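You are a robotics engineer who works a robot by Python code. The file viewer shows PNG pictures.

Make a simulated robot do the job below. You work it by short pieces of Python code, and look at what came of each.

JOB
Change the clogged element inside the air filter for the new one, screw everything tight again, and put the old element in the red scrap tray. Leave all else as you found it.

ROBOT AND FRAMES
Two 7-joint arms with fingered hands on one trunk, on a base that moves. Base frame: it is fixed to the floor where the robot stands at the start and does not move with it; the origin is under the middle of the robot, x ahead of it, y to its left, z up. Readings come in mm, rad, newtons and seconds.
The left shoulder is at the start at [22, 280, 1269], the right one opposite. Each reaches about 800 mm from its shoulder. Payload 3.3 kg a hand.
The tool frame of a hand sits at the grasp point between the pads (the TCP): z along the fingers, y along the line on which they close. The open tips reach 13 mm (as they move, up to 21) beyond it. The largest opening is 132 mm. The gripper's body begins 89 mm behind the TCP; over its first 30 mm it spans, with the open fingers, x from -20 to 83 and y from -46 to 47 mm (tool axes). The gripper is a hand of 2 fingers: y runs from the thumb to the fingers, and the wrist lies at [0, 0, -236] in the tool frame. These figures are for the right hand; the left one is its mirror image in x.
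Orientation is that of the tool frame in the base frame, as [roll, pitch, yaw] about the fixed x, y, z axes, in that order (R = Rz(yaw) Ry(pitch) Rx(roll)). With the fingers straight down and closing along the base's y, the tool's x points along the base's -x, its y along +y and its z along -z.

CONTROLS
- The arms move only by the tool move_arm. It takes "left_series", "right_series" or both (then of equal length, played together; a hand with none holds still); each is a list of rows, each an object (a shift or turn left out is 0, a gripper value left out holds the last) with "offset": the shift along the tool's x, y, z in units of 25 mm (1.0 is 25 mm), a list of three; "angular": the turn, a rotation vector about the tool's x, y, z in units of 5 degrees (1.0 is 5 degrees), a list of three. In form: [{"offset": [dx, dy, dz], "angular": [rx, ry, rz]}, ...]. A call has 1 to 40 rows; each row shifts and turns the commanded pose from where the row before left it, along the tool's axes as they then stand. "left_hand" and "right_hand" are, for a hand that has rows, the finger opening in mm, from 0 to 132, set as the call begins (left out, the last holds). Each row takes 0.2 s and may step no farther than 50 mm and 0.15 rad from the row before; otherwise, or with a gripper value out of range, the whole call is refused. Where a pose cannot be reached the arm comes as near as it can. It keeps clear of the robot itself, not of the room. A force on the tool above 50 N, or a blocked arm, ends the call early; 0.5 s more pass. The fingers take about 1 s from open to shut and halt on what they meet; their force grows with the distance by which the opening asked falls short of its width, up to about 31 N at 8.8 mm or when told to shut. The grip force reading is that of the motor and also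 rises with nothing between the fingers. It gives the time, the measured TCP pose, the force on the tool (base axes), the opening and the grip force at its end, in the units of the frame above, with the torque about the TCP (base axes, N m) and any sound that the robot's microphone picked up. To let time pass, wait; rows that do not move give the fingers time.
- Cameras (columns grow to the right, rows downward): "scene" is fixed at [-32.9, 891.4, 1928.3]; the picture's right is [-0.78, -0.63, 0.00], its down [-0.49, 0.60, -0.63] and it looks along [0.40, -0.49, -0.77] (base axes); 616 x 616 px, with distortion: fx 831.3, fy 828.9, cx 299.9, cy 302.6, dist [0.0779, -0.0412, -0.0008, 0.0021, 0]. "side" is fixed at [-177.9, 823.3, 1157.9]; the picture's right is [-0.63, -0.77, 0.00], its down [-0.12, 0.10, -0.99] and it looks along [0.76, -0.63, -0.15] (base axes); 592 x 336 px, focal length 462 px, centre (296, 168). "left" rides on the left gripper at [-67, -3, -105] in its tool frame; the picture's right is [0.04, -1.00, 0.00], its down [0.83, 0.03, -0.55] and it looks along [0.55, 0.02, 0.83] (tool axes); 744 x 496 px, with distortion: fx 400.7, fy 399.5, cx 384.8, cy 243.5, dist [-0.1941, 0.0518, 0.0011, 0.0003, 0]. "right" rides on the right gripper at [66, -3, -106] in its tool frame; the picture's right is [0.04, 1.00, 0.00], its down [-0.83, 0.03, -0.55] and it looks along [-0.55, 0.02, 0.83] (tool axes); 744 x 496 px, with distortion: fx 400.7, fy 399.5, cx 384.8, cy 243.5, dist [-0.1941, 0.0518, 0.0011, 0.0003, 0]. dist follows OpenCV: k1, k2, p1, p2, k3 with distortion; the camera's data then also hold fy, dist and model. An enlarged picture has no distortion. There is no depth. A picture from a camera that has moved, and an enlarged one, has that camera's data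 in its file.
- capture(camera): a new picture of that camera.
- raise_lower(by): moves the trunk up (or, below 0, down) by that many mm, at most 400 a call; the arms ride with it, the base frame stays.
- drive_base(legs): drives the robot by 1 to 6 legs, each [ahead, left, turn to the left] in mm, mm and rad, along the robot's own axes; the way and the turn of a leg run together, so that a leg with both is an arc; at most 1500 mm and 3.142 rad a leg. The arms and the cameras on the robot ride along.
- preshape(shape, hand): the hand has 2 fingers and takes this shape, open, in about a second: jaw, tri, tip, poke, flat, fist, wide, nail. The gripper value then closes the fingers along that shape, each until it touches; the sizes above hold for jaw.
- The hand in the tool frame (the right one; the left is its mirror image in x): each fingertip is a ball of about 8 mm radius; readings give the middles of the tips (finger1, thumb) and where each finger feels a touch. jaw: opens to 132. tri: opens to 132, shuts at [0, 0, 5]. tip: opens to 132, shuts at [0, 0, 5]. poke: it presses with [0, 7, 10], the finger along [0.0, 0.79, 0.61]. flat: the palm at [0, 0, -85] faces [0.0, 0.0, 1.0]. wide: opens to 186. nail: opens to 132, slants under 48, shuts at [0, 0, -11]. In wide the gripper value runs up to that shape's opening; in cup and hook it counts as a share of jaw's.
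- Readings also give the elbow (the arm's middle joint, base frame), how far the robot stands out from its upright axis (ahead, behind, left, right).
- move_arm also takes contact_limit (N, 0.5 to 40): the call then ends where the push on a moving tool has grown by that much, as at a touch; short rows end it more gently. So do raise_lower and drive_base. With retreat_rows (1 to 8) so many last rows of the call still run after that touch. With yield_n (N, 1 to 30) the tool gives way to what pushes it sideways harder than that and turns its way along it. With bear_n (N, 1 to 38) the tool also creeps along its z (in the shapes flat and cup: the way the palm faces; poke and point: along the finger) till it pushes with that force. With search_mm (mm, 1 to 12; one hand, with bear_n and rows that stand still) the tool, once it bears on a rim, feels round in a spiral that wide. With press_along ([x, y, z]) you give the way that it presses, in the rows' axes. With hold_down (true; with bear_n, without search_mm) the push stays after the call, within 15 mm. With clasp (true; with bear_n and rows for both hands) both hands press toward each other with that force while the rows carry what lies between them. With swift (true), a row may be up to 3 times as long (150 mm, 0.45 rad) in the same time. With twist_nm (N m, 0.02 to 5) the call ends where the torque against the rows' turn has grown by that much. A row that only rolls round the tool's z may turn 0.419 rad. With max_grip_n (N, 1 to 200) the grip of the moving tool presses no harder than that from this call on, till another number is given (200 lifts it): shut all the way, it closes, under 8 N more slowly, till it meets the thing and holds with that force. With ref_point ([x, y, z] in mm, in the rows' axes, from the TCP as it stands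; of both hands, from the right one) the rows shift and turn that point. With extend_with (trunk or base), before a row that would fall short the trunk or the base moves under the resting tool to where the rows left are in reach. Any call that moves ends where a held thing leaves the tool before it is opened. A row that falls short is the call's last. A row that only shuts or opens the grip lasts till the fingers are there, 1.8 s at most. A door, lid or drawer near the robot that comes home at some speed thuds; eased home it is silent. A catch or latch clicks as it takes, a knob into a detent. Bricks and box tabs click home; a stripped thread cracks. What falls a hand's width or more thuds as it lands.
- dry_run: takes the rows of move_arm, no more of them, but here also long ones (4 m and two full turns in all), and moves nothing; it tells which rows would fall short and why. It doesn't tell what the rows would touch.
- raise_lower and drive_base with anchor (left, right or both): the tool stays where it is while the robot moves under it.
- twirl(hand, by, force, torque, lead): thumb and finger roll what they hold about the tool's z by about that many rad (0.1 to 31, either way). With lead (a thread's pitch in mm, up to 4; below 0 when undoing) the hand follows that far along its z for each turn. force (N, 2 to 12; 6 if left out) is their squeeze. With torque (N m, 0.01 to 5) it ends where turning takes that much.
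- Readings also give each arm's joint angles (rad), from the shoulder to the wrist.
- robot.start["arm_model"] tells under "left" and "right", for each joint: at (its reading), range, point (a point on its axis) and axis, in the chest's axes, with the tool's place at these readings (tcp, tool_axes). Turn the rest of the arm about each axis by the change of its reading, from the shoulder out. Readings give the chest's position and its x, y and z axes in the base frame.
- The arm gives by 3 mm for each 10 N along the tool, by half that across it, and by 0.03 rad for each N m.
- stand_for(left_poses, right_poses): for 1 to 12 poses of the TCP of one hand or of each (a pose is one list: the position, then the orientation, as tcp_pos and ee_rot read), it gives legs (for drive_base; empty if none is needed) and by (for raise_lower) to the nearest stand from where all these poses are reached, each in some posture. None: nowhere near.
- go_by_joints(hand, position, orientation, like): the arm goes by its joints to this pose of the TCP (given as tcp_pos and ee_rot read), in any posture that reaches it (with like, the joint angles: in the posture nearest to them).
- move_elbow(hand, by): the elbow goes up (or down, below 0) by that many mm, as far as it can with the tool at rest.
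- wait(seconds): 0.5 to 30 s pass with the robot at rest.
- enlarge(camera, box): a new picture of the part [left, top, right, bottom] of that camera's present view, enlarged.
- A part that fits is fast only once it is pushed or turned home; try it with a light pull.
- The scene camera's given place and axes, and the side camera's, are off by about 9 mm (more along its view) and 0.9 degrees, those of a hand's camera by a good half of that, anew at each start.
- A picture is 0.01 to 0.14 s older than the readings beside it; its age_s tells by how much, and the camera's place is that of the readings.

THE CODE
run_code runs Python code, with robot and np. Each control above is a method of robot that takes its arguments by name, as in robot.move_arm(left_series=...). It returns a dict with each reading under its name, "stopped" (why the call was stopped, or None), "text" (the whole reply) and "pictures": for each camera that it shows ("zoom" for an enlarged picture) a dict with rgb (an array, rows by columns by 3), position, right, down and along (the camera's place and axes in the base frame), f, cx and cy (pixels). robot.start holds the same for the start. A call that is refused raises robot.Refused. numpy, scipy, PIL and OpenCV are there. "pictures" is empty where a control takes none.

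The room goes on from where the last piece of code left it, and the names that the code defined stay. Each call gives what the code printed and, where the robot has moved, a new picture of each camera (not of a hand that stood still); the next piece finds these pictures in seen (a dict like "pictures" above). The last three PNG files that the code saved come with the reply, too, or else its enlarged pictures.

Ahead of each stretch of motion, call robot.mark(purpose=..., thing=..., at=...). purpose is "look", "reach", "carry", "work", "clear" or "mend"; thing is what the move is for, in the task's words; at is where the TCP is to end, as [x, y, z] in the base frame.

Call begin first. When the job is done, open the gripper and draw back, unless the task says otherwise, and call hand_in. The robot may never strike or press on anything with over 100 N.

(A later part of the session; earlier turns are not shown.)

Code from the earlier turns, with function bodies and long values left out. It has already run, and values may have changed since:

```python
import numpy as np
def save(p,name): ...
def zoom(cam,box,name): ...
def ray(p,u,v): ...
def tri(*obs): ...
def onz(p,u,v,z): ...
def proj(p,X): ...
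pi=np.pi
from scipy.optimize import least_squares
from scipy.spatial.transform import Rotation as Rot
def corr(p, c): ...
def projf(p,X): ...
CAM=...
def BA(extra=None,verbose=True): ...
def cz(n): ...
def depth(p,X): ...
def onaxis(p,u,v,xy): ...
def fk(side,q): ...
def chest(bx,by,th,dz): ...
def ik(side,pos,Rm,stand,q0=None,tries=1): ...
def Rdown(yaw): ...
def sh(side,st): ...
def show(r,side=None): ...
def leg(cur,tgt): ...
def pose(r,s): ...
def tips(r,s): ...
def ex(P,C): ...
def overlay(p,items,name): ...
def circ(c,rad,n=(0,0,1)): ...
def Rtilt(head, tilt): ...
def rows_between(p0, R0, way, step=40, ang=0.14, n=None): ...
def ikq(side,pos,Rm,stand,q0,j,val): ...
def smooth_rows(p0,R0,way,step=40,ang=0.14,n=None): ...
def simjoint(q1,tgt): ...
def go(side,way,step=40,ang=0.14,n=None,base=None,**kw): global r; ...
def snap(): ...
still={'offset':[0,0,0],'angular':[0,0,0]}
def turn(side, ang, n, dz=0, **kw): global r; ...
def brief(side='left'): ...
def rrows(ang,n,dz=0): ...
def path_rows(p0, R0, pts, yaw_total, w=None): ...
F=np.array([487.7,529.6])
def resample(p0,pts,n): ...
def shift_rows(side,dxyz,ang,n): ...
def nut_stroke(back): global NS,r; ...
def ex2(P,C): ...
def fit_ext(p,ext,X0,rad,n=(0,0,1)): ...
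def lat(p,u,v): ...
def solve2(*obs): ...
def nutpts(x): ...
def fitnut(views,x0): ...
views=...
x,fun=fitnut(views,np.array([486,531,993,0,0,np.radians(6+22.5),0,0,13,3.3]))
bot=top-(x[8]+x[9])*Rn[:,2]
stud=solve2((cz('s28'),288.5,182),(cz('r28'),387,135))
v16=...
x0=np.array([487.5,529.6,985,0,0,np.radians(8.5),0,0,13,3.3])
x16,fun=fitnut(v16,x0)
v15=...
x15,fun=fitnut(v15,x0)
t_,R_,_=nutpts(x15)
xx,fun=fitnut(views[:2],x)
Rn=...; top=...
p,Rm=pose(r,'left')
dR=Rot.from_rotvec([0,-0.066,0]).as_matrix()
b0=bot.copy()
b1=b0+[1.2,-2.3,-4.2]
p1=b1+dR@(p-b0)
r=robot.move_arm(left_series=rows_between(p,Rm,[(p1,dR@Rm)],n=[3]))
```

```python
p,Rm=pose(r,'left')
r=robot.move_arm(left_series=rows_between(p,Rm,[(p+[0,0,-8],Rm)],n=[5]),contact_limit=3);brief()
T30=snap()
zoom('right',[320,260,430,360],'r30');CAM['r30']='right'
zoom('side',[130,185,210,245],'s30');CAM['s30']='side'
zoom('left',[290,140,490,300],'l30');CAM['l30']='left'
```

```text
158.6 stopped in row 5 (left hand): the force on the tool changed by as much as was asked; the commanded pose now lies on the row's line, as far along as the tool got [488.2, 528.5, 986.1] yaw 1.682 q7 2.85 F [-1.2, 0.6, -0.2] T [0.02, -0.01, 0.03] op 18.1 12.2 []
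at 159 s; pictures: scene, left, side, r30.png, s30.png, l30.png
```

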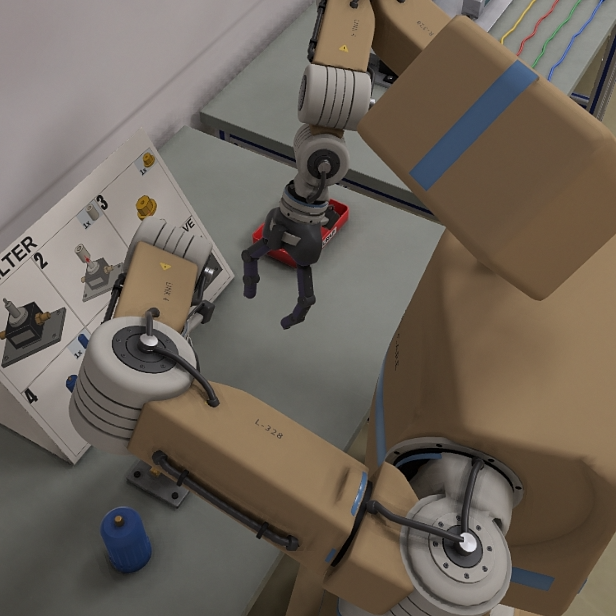

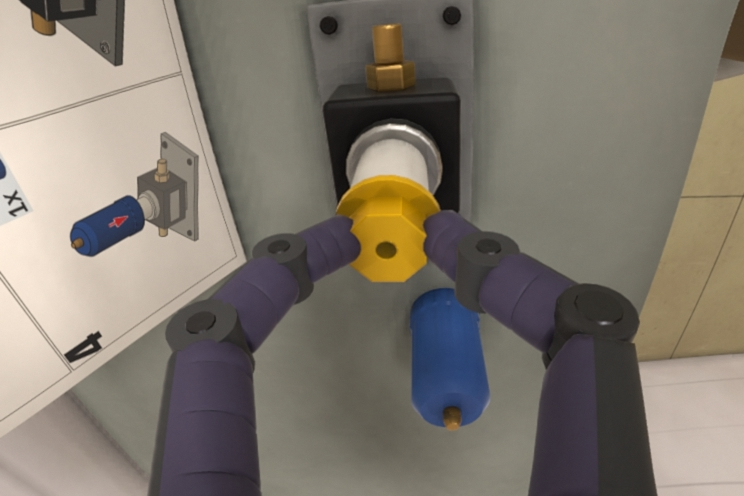

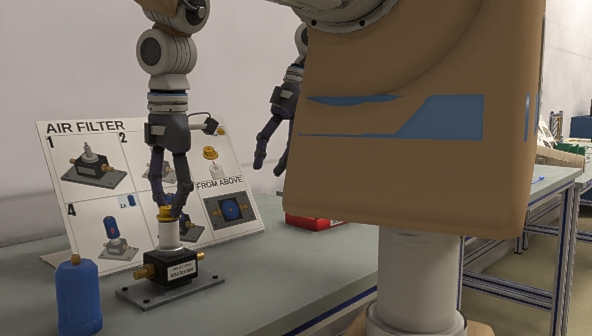

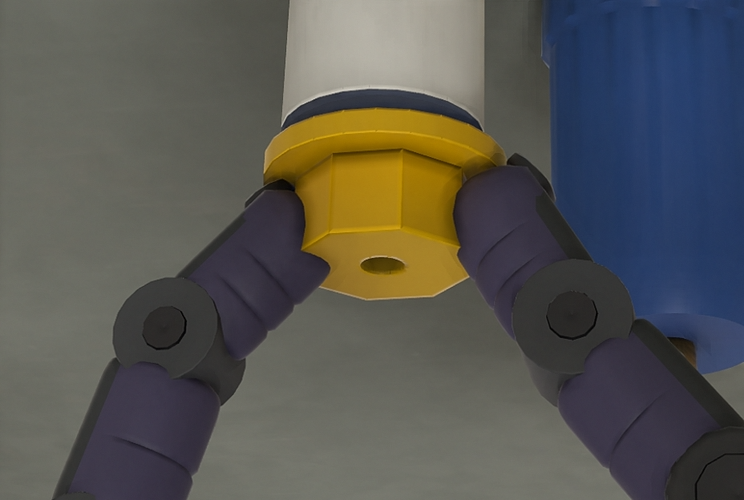

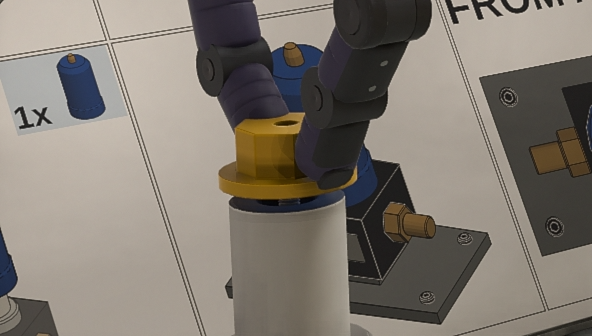

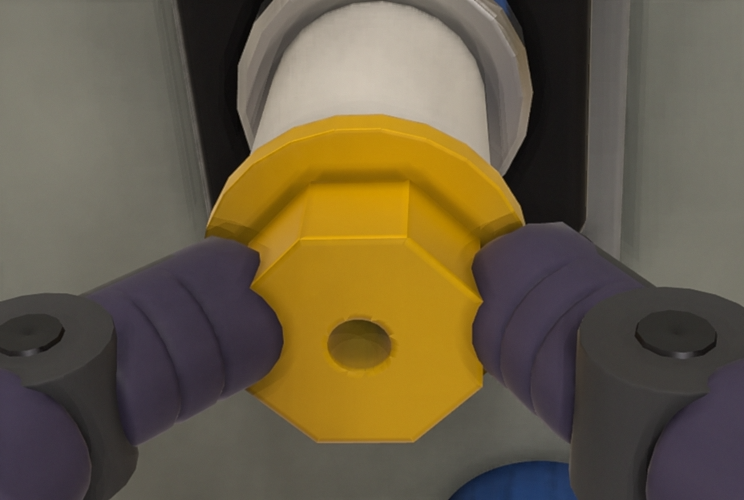

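```python
p,Rm=pose(r,'left');dn=Rm.T@np.array([0,0,-1.]);print(dn)
n=37;rows=[{'offset':[0,0,0],'angular':list(map(float,dn*np.degrees(5.498/n)/5))}]*n
print(robot.dry_run(left_series=rows,ref_point=[.5,.8,0])['text'])
robot.mark(purpose='work',thing='nut (screw on)',at=[float(F[0]),float(F[1]),982])
r=robot.move_arm(left_series=rows,ref_point=[.5,.8,0],bear_n=3.5,press_along=list(map(float,dn)),twist_nm=0.2);brief();print(r['left_ee_rot'],r['left_fingertips'],r['left_touch'])
T31=snap()
zoom('right',[320,260,430,360],'r31');CAM['r31']='right'
zoom('side',[130,185,210,245],'s31');CAM['s31']='side'
zoom('left',[290,140,490,300],'l31');CAM['l31']='left'
```

```text
[ 0.00599996 -0.06354866  0.9979607 ]
every row is in reach
left fingertips at the last pose, as now bent (base frame): [[498.0, 539.0, 983.0], [477.0, 513.0, 981.0]]
164.2 stopped in row 26 (left hand): the arm was blocked (arm near the robot's body); the commanded pose is now the measured one [491.4, 529.8, 984.9] yaw -1.907 q7 -0.651 F [-0.3, 1.8, 1.8] T [-0.01, -0.01, -0.07] op 18.7 12.2 []
[3.075, 0.012, -1.907] [[0.4, 16.5, 4.9], [-0.3, -17.4, 4.2]] [[1.3, 15.9, 7.0], [0.1, -12.4, 5.7]]
at 164 s; pictures: scene, left, side, r31.png, s31.png, l31.png
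```

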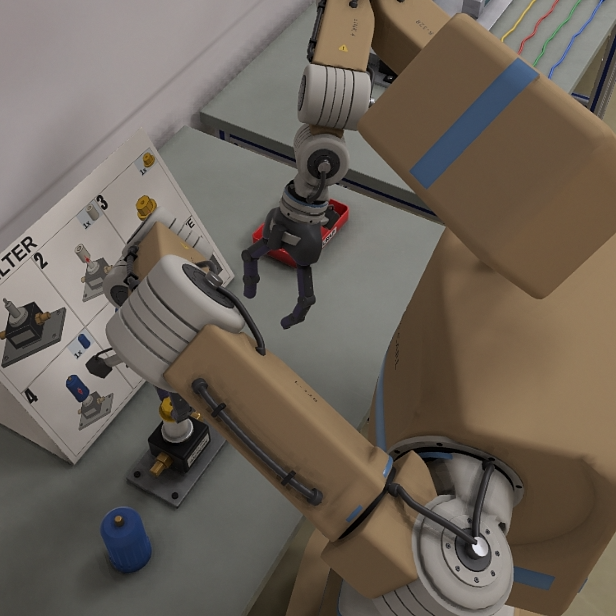

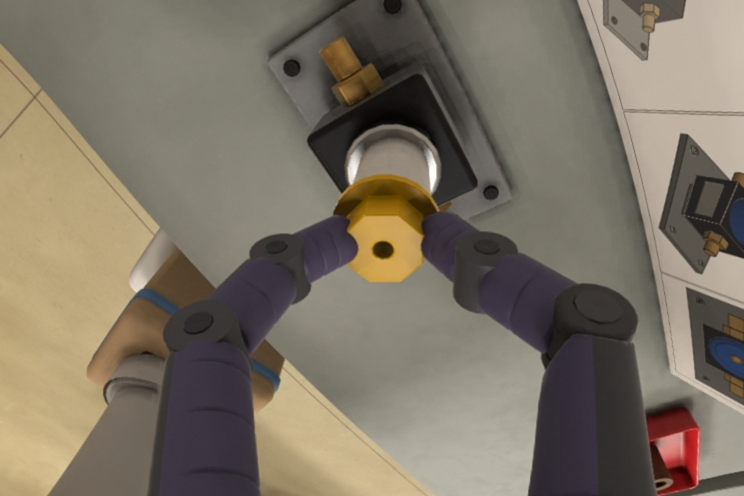

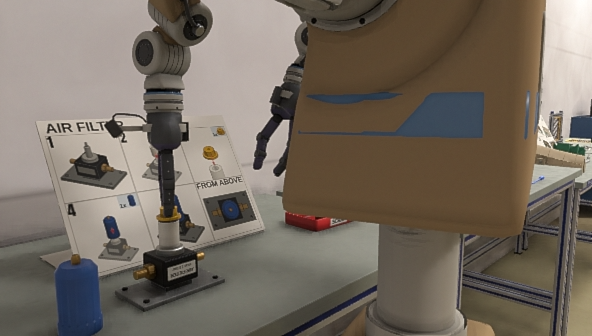

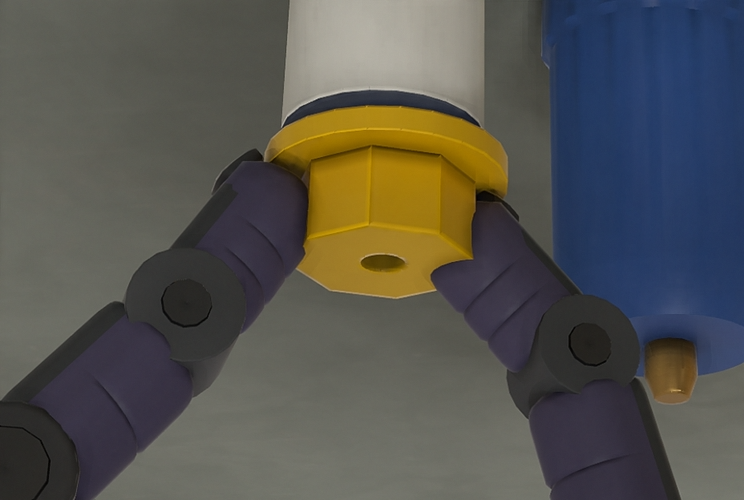

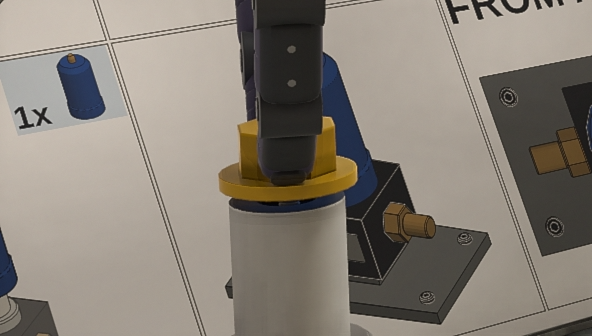

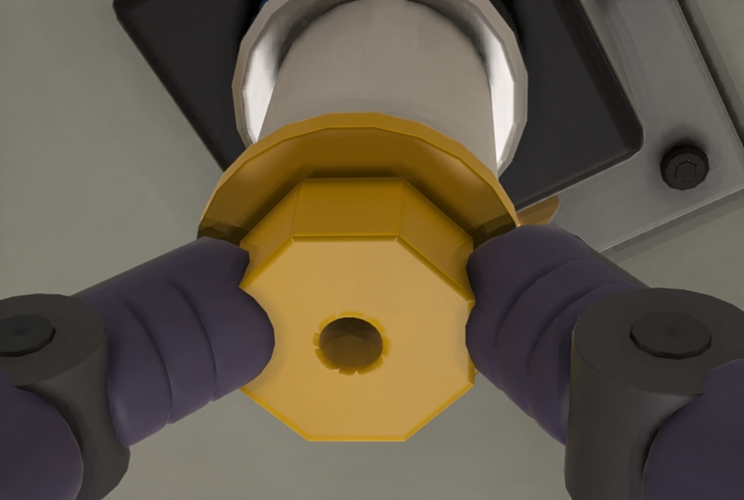

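```python
print(r['left_joint angles'])
p,Rm=pose(r,'left')
r=robot.move_arm(left_series=rows_between(p,Rm,[(p+[0,0,4],Rm)],n=[3]),contact_limit=3);brief()
caught=r['stopped'] is not None
if caught:
    p,Rm=pose(r,'left');y0=r['left_ee_rot'][2]
    rows=[still]+rows_between(p,Rm,[([*F,986],Rdown(y0+.12))],n=[1])+rrows(-(pi-.12),8)
    t=robot.dry_run(left_series=rows+rrows(5.32,14))['text'];print(t)
    r=robot.move_arm(left_series=rows,left_hand=44);brief();print(r['left_ee_rot'],r['left_joint angles'])
    zoom('right',[320,260,430,360],'r32');CAM['r32']='right'
    zoom('left',[290,140,490,300],'l32');CAM['l32']='left'
```

```text
[2.035, -0.297, -2.278, 1.319, -0.885, 0.658, -0.651]
165.3 stopped in row 3 (left hand): the force on the tool changed by as much as was asked; the commanded pose now lies on the row's line, as far along as the tool got [491.4, 529.9, 985.1] yaw -1.905 q7 -0.648 F [-0.4, 0.7, -0.4] T [-0.04, 0.04, -0.02] op 18.4 12.0 []
every row is in reach
left fingertips at the last pose, as now bent (base frame): [[499.0, 539.0, 982.0], [473.0, 519.0, 983.0]]
168.6 None [487.6, 529.7, 986.6] yaw 1.238 q7 2.339 F [-0.4, -0.2, -0.3] T [0.01, -0.01, 0.01] op 44.7 0.1 []
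[-3.139, -0.004, 1.238] [1.862, -0.143, -1.929, 1.353, -1.241, 0.353, 2.339]
at 169 s; pictures: scene, left, side, r32.png, l32.png
```

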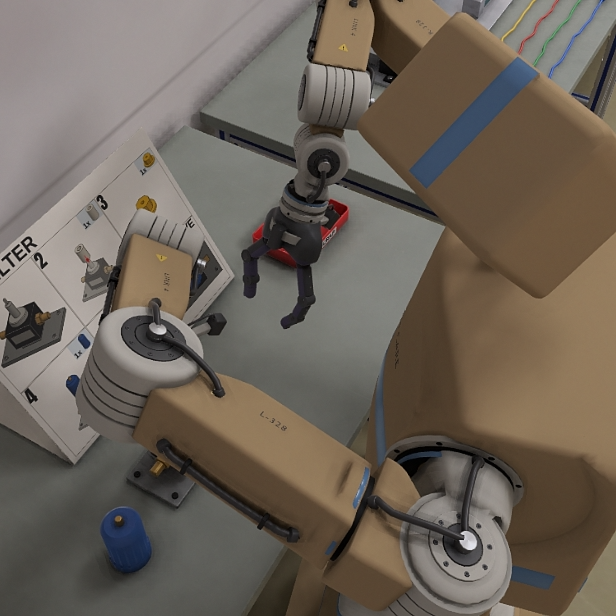

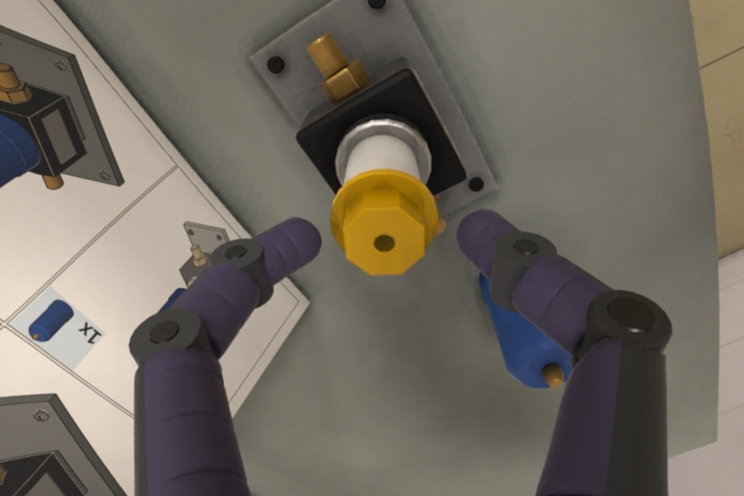

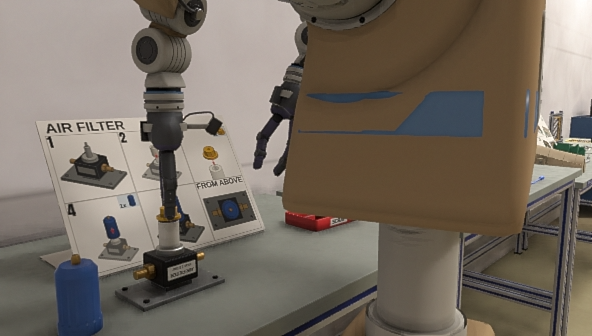

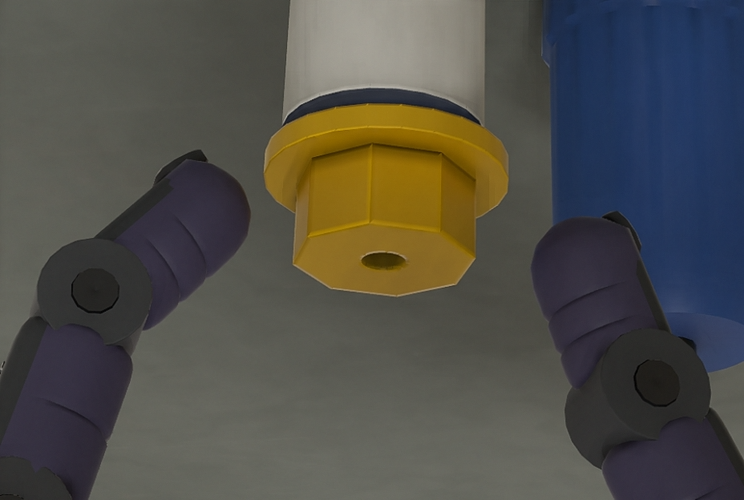

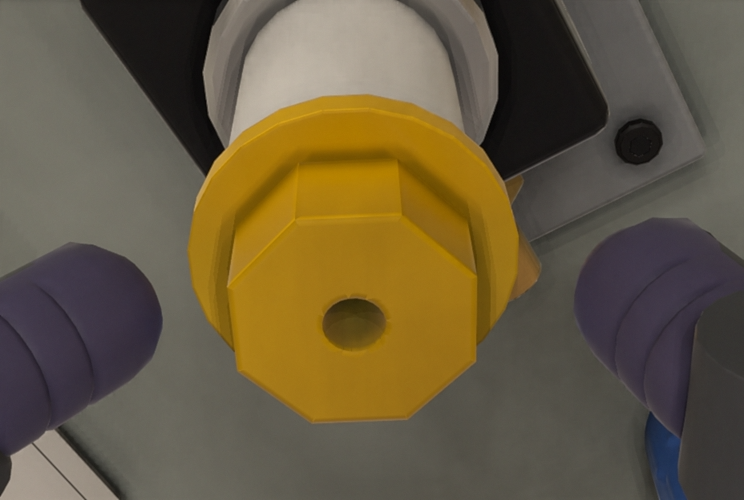

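```python
NT=3.59
rows=shift_rows('left',[1.1,-.5,-1.3],0,1)+[still]
r=robot.move_arm(left_series=rows,left_hand=0,max_grip_n=22);brief()
def cw(ang,n,dz,tw):
    global r,NT
    q0_=r['left_ee_rot'][2];j0=r['left_joint angles'][6]
    r=robot.move_arm(left_series=rrows(ang,n,dz),twist_nm=tw);brief()
    d=(q0_-r['left_ee_rot'][2]);d+=2*pi*round(((j0-r['left_joint angles'][6])-d)/(2*pi));NT+=d;print('  turned',round(d,2),'total',round(NT,2))
    return r['stopped']
s_=cw(5.32,13,.85,.2)
for i in range(3):
    if s_:break
    r=robot.move_arm(left_series=[still]+rrows(-5.498,14),left_hand=44);brief()
    r=robot.move_arm(left_series=[still],left_hand=0)
    s_=cw(5.498,14,.87,.2)
zoom('right',[320,260,430,360],'r33');CAM['r33']='right'
zoom('side',[130,185,210,245],'s33');CAM['s33']='side'
zoom('left',[290,140,490,300],'l33');CAM['l33']='left'
```

```text
169.4 None [486.4, 529.9, 985.9] yaw 1.234 q7 2.334 F [0.4, -0.6, 1.3] T [0.01, -0.02, -0.01] op 27.7 0.0 []
172.6 None [488.6, 528.8, 984.4] yaw 2.192 q7 -2.756 F [3.9, -0.8, 4.3] T [0.08, -0.24, 0.04] op 21.7 21.7 []
  turned 5.33 total 8.92
177.7 None [487.3, 527.8, 984.2] yaw 1.412 q7 2.487 F [-0.4, -0.5, 0.1] T [0.01, 0.01, -0.01] op 44.5 0.1 []
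182.4 None [488.4, 529.3, 982.6] yaw 2.197 q7 -2.752 F [1.0, -1.2, 0.9] T [0.12, -0.18, 0.02] op 19.9 22.3 []
  turned 5.5 total 14.41
186.7 None [487.2, 527.9, 983.7] yaw 1.415 q7 2.506 F [0.3, 0.6, 0.8] T [-0.01, -0.03, 0.01] op 43.7 0.0 []
191.7 None [488.5, 528.3, 981.3] yaw 2.192 q7 -2.738 F [1.8, -1.9, 1.2] T [0.06, -0.17, 0.0] op 23.5 22.1 []
  turned 5.5 total 19.92
195.7 None [486.3, 528.8, 981.1] yaw 1.417 q7 2.505 F [0.2, 0.3, 0.2] T [-0.04, -0.01, 0.01] op 42.7 0.1 []
200.3 None [487.5, 527.5, 981.6] yaw 2.193 q7 -2.747 F [0.2, -1.3, 4.4] T [0.11, -0.22, 0.05] op 21.6 22.2 []
  turned 5.5 total 25.42
at 200 s; pictures: scene, left, side, r33.png, s33.png, l33.png
```

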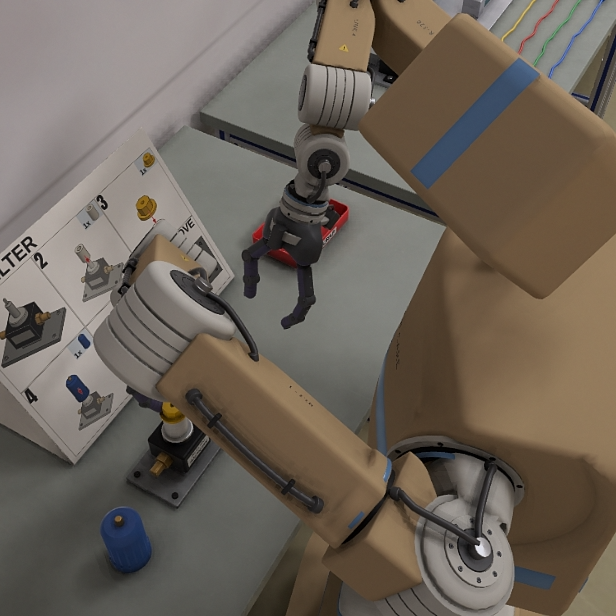

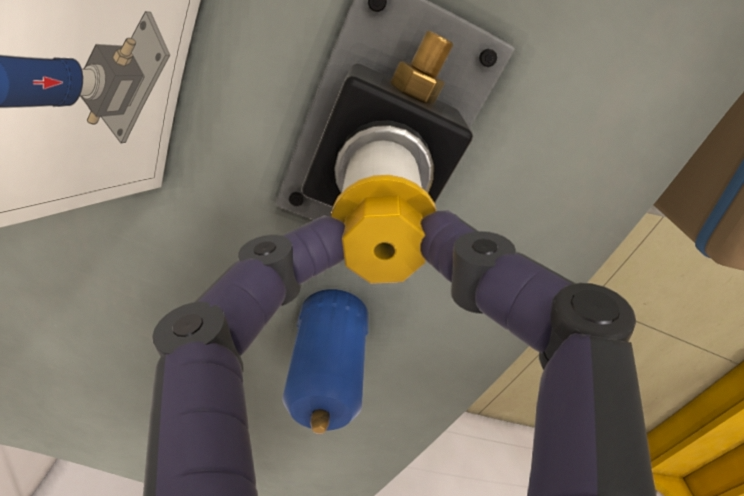

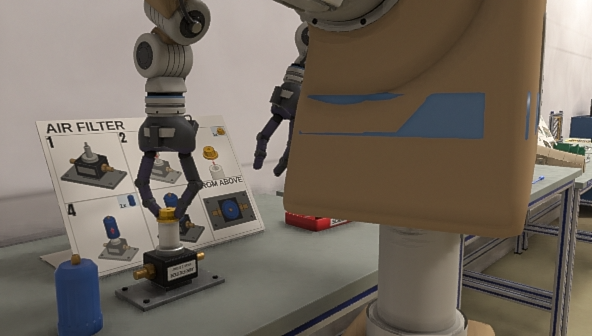

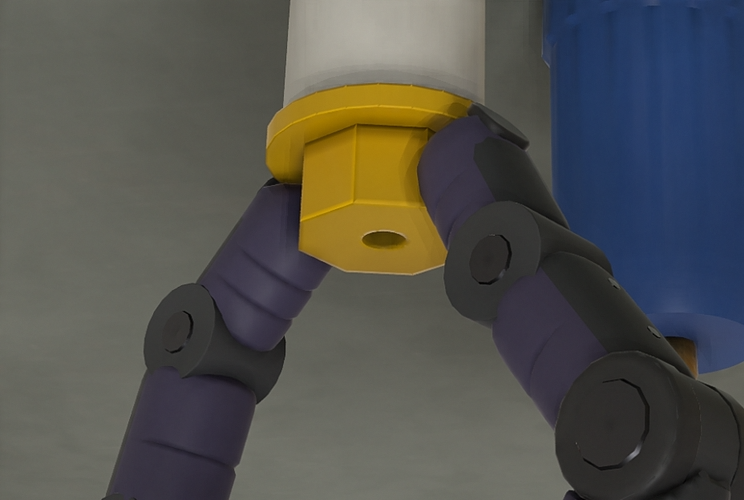

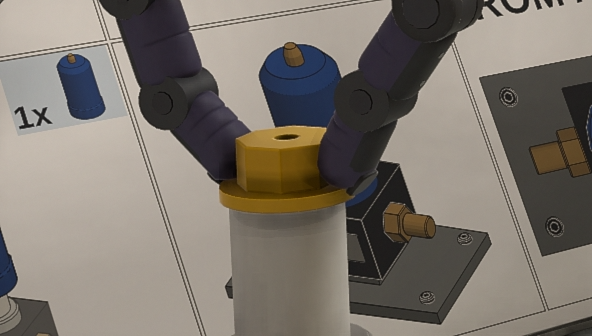

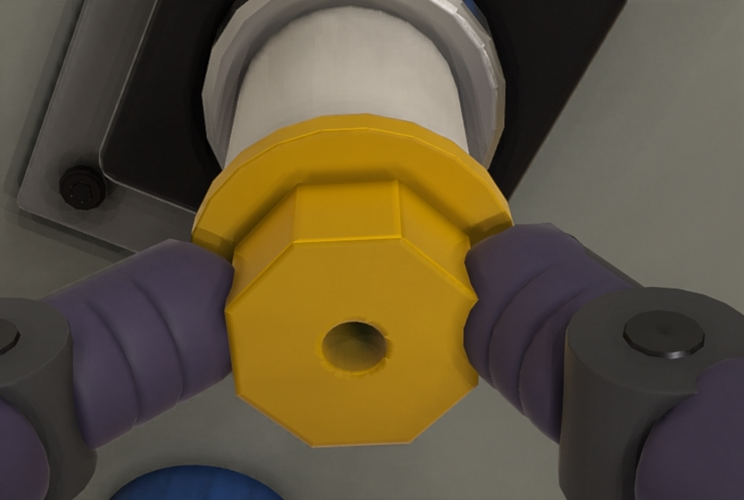

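```python
h33=onaxis(cz('s33'),286.5,137,F);h11=onaxis(cz('s11'),288,72,F);h30=onaxis(cz('s30'),286.5,123,F);print(h30,h33,h11)
print(onaxis(cz('r30'),382,265,F),onaxis(cz('r33'),384,239,F),onaxis(cz('r11'),367,464,F))
r=robot.move_arm(left_series=[still]+shift_rows('left',[.8,.3,1.4],-3.927,10),left_hand=44);brief()
r=robot.move_arm(left_series=[still],left_hand=0)
s_=cw(3.927,14,.6,.15)
zoom('right',[320,260,430,360],'r34');CAM['r34']='right'
zoom('left',[290,140,490,300],'l34');CAM['l34']='left'
```

```text
(np.float64(986.3), 0.1) (np.float64(982.3), -0.0) (np.float64(981.4), -0.0)
(np.float64(987.5), 0.7) (np.float64(983.2), 0.6) (np.float64(983.4), -0.6)
204.5 None [488.0, 528.8, 981.0] yaw -0.155 q7 0.911 F [0.4, 1.5, -0.1] T [0.03, -0.02, 0.01] op 44.7 0.0 []
209.1 None [487.5, 529.7, 980.9] yaw 2.191 q7 -2.751 F [-3.9, 2.9, 1.2] T [0.14, -0.14, 0.02] op 20.8 22.1 []
  turned 3.93 total 29.35
at 209 s; pictures: scene, side, r34.png, l34.png
```

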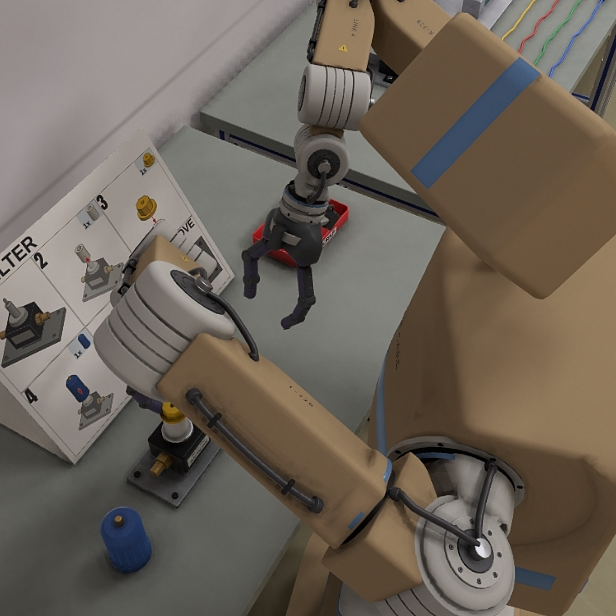

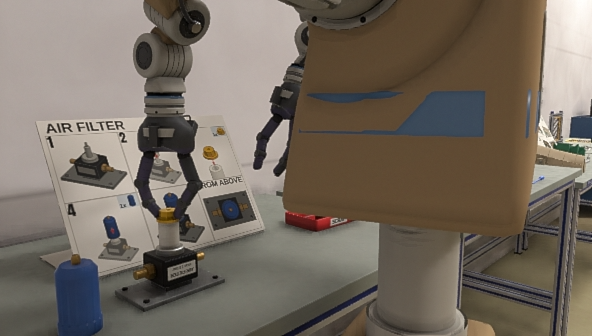

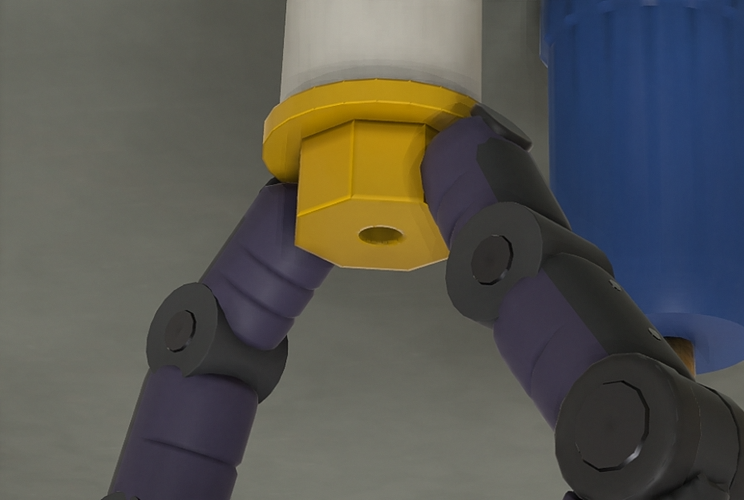

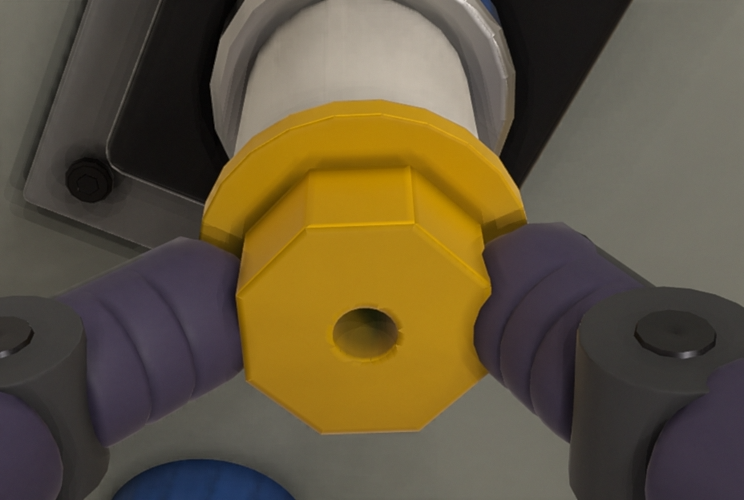

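```python
r=robot.move_arm(left_series=[still]+shift_rows('left',[-.4,.3,2.0],-3.927,10),left_hand=44);brief()
r=robot.move_arm(left_series=[still]*2,left_hand=0,max_grip_n=200);brief()
q0_=r['left_ee_rot'][2];j0=r['left_joint angles'][6]
r=robot.move_arm(left_series=rrows(1.2,5,.2)+rrows(2.6,26,.4),twist_nm=.15);brief()
d=(q0_-r['left_ee_rot'][2]);d+=2*pi*round(((j0-r['left_joint angles'][6])-d)/(2*pi));NT+=d;print('turned',d,NT)
zoom('right',[320,260,430,360],'r35');CAM['r35']='right'
zoom('left',[290,140,490,300],'l35');CAM['l35']='left'
```

```text
213.4 None [487.8, 529.0, 983.5] yaw -0.155 q7 0.937 F [-0.2, 0.4, -0.1] T [0.05, 0.02, 0.03] op 43.8 0.0 []
215.2 None [487.6, 528.8, 983.3] yaw -0.161 q7 0.93 F [0.0, 1.0, 0.6] T [-0.3, 0.03, -0.06] op 20.6 31.1 []
220.3 stopped in row 21 (left hand): the torque grew by the amount asked; the commanded pose is now the measured one [487.1, 529.3, 980.7] yaw -2.848 q7 -1.59 F [-1.3, 1.3, -0.1] T [0.24, 0.1, 0.0] op 20.0 31.1 []
turned 2.687 32.03592653589793
at 220 s; pictures: scene, left, side, r35.png, l35.png
```

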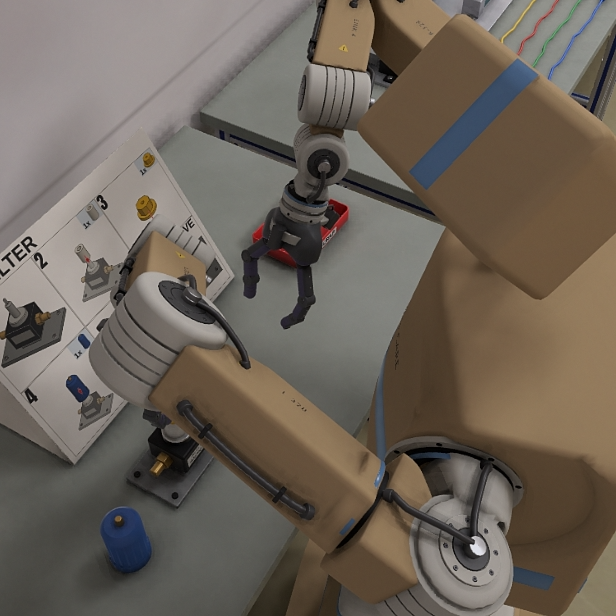

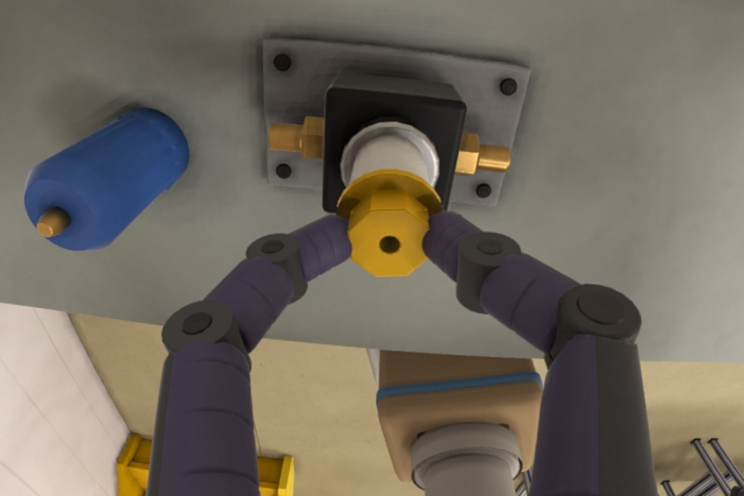

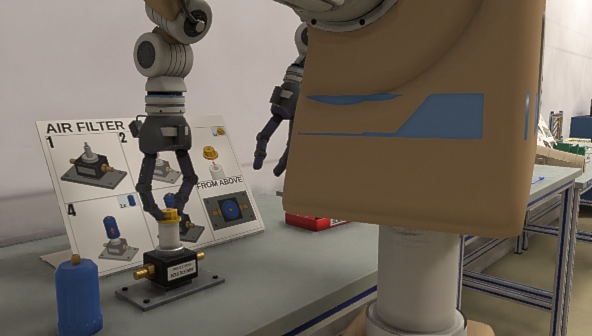

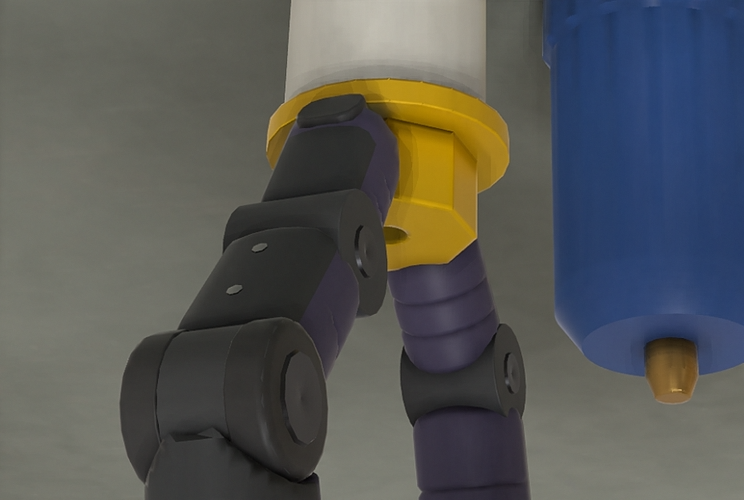

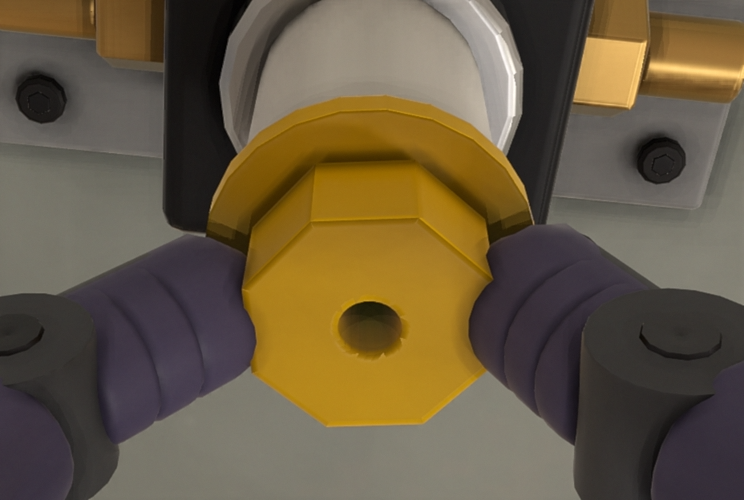

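```python
y0=r['left_ee_rot'][2]
for i in range(4):
    r=robot.move_arm(left_series=rrows(.05,2));brief()
    if r['left_ft_torque'][2]>.2:break
print([l for l in r['text'].split('\n')][:3])
zoom('left',[290,140,490,300],'l36');CAM['l36']='left'
```

```text
221.2 None [487.0, 529.3, 980.7] yaw -2.892 q7 -1.63 F [0.0, 0.8, 1.5] T [0.25, 0.04, 0.18] op 20.0 30.9 []
222.4 None [486.9, 529.4, 980.8] yaw -2.941 q7 -1.665 F [-0.8, 0.5, -0.1] T [0.21, 0.09, 0.22] op 19.5 30.8 []
['time: 222.4', 'left_tcp_pos: [486.9, 529.4, 980.8]', 'left_ee_rot: [3.124, 0.0, -2.941]']
at 222 s; pictures: scene, left, side, l36.png
```

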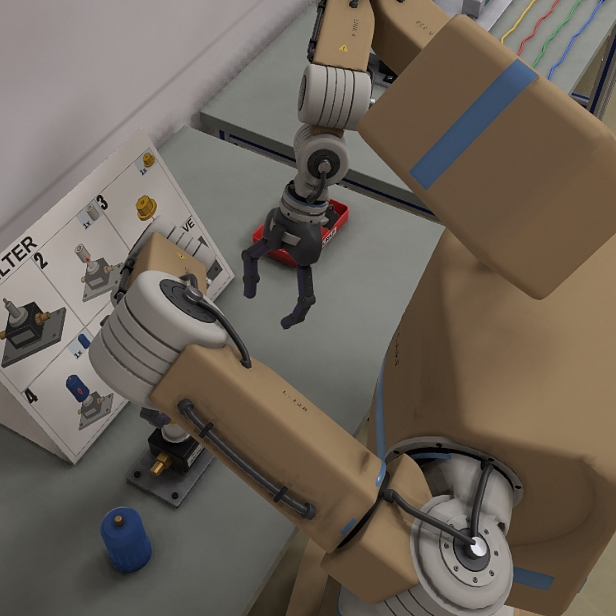

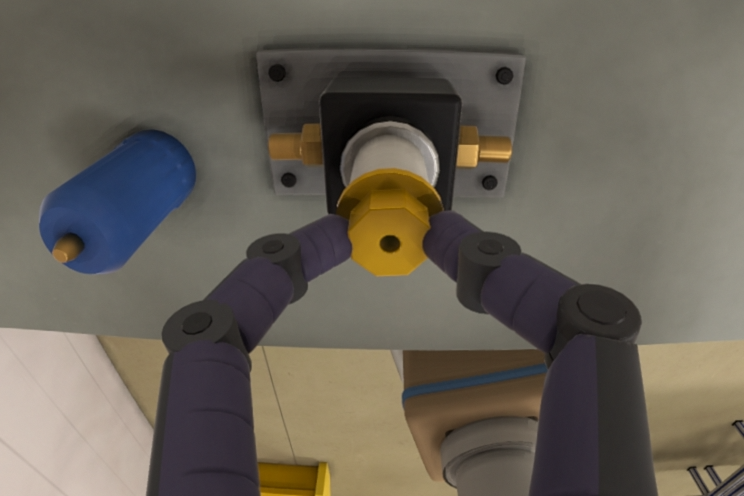

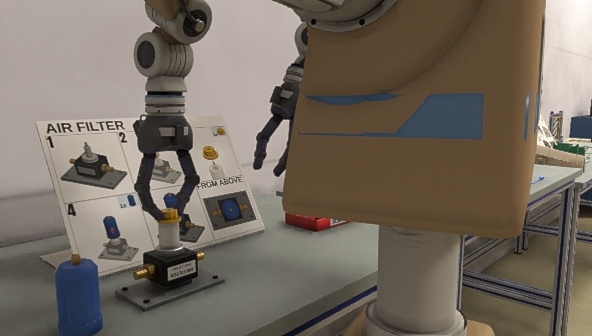

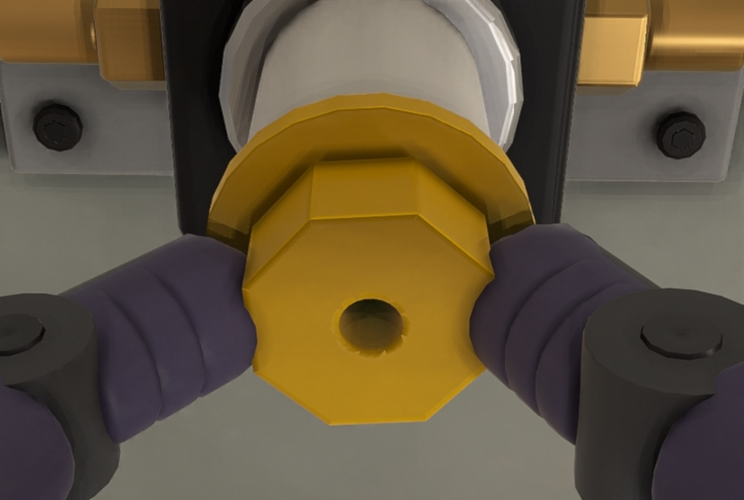

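```python
r=robot.move_arm(left_series=rrows(.1,4));brief();print(r['text'][-400:])
zoom('left',[290,140,490,300],'l37');CAM['l37']='left'
zoom('side',[130,185,210,245],'s37');CAM['s37']='side'
```

```text
223.5 None [486.9, 529.4, 980.9] yaw -3.037 q7 -1.768 F [0.3, 1.0, -0.1] T [0.18, 0.06, 0.26] op 19.5 31.1 []
6, -1.094, -0.098, 0.833]
right_elbow: [547.9, 57.5, 1356.2]
left joints allow a turn about the tool's z of: [0.873, -5.061]
trunk travel left (down, up): [-552.0, 208.0]
robot x, y, heading: [140.9, 352.8, 0.405]
stands out: [478.0, 297.0, 341.0, 493.0]
chest position: [147.0, 351.9, 1271.2]
chest axes: [[0.9199, 0.3919, -0.0142], [-0.3919, 0.92, 0.0009], [0.0135, 0.0047, 0.9999]]
stops so far: 1
at 223 s; pictures: scene, left, side, l37.png, s37.png
```

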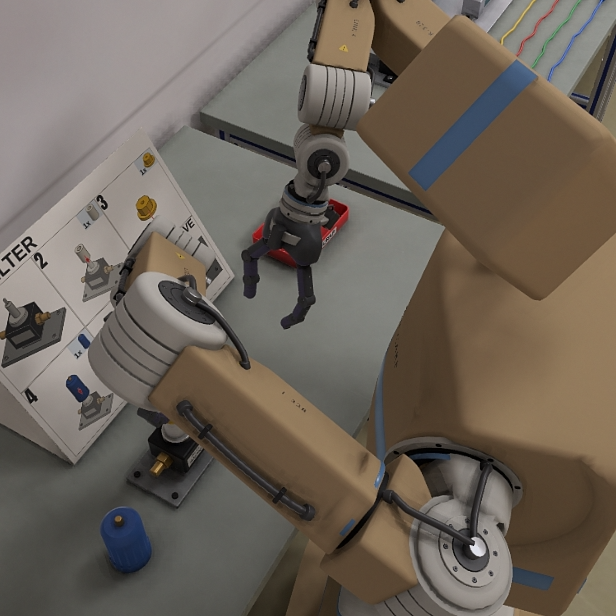

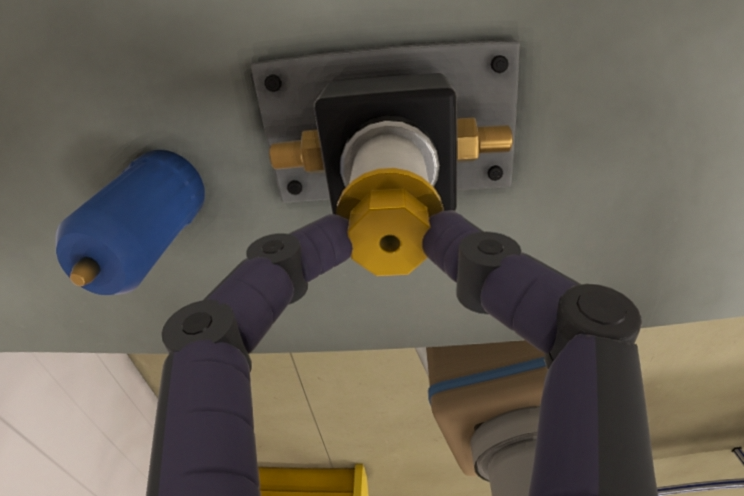

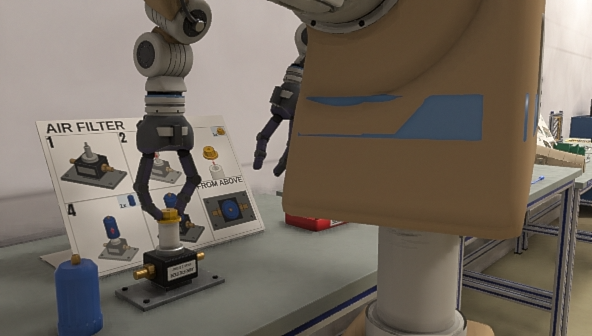

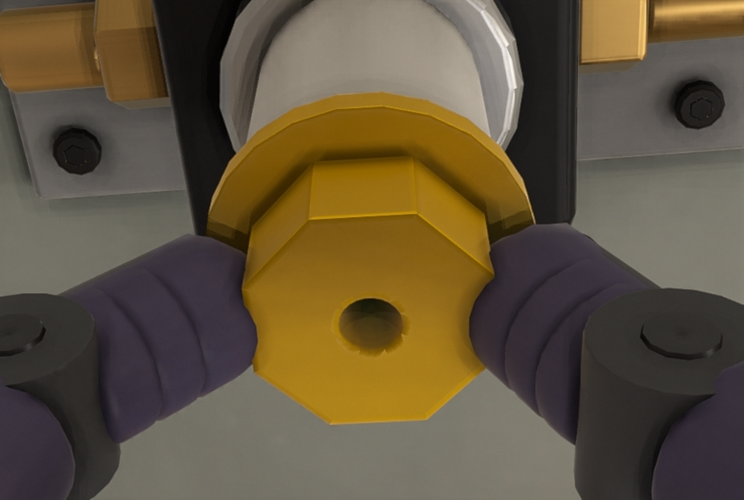

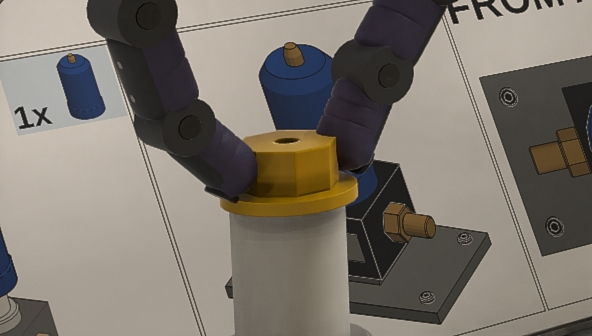

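```python
r=robot.move_arm(left_series=rrows(.13,4));brief();print([l for l in r['text'].split('\n') if not l.startswith(('left_','right_','chest','trunk','robot','stands'))])
zoom('left',[290,140,490,300],'l38');CAM['l38']='left'
```

```text
224.5 None [487.0, 529.5, 980.9] yaw 3.118 q7 -1.902 F [-3.5, 2.7, 0.6] T [0.24, 0.11, 0.32] op 19.5 31.2 []
['time: 224.5', "left joints allow a turn about the tool's z of: [0.873, -5.236]", 'stops so far: 1']
at 224 s; pictures: scene, left, side, l38.png
```

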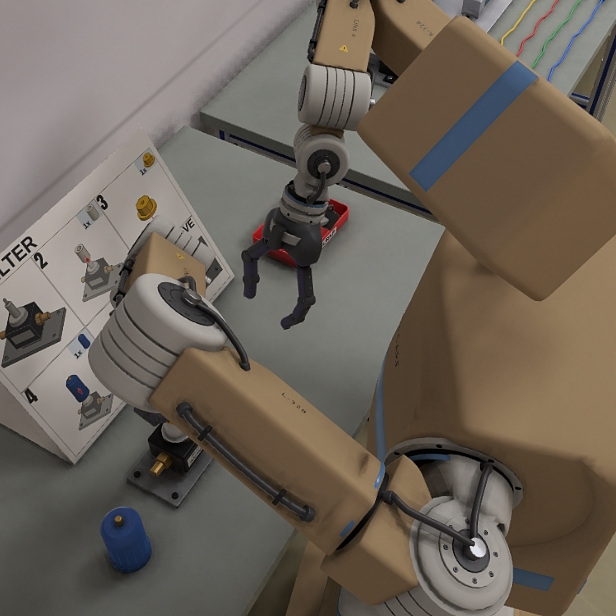

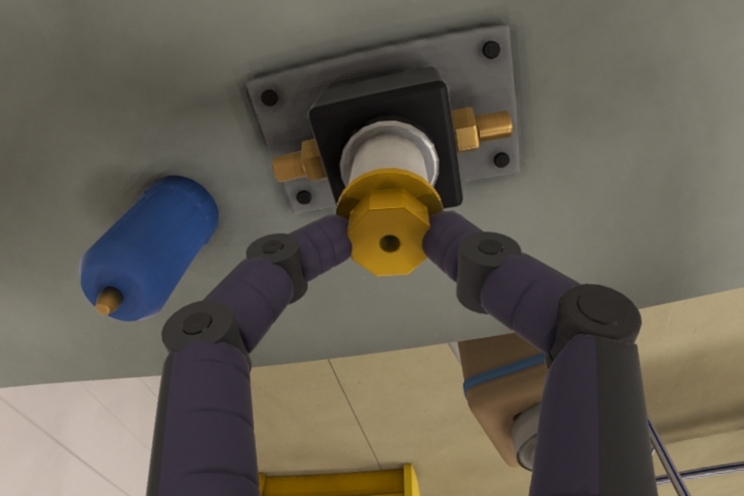

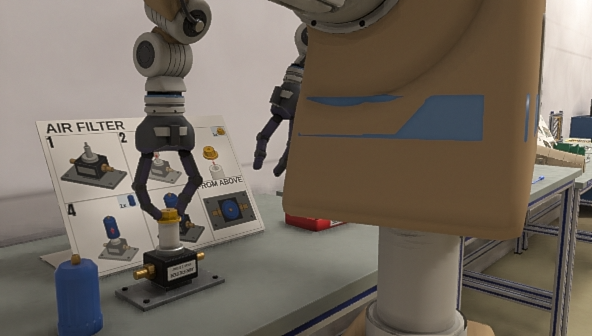

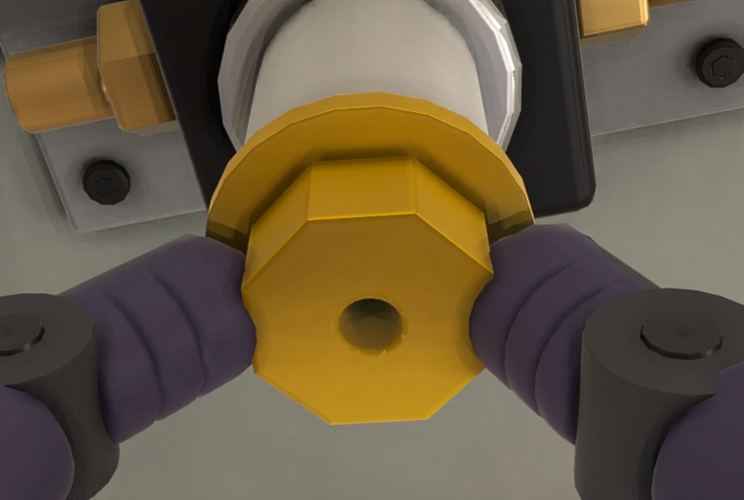

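```python
nb=tri((cz('lrel'),368,427),(cz('r19'),562,326),(cz('s28'),291,45));print(nb,onz(cz('lrel'),368,427,955))
Bc=nb[0][:2]
p,Rm=pose(r,'left');y0=r['left_ee_rot'][2];dy=-1.198+2*pi-y0;print(dy)
robot.mark(purpose='clear',thing='nut',at=[float(F[0]),float(F[1]),1005])
r=robot.move_arm(left_series=[still],left_hand=72);brief()
p,Rm=pose(r,'left');d=Bc-p[:2]
pts=resample(p,[[*p[:2],1000],[*(p[:2]+.25*d),1012],[*(p[:2]+.65*d),1008],[*(p[:2]+.93*d),992],[*Bc,972]],15)
ys=y0+dy*np.arange(1,16)/15
rows=rows_between(p,Rm,[(x,Rdown(y)) for x,y in zip(pts,ys)],n=[1]*15)
robot.mark(purpose='reach',thing='air filter bowl',at=[float(Bc[0]),float(Bc[1]),918])
r=robot.move_arm(left_series=rows);brief();print(r['left_ee_rot'])
T39=snap();zoom('left',[230,80,530,280],'l39');CAM['l39']='left'
zoom('right',[320,200,430,340],'r39');CAM['r39']='right'
zoom('side',[130,195,210,265],'s39');CAM['s39']='side'
```

```text
(array([436.6, 607. , 977.3]), [70.2, 4.6, 70.2]) [437.  682.3 955. ]
1.967185307179586
227.2 None [486.1, 530.0, 981.3] yaw 3.107 q7 -1.915 F [-0.3, -0.2, 0.4] T [0.02, 0.0, -0.01] op 71.4 0.1 []
230.8 None [438.5, 606.1, 972.8] yaw -1.201 q7 -0.065 F [0.3, -1.2, 0.2] T [0.03, -0.03, 0.02] op 71.4 0.1 []
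[-3.139, 0.003, -1.201]
at 231 s; pictures: scene, left, side, l39.png, r39.png, s39.png
```

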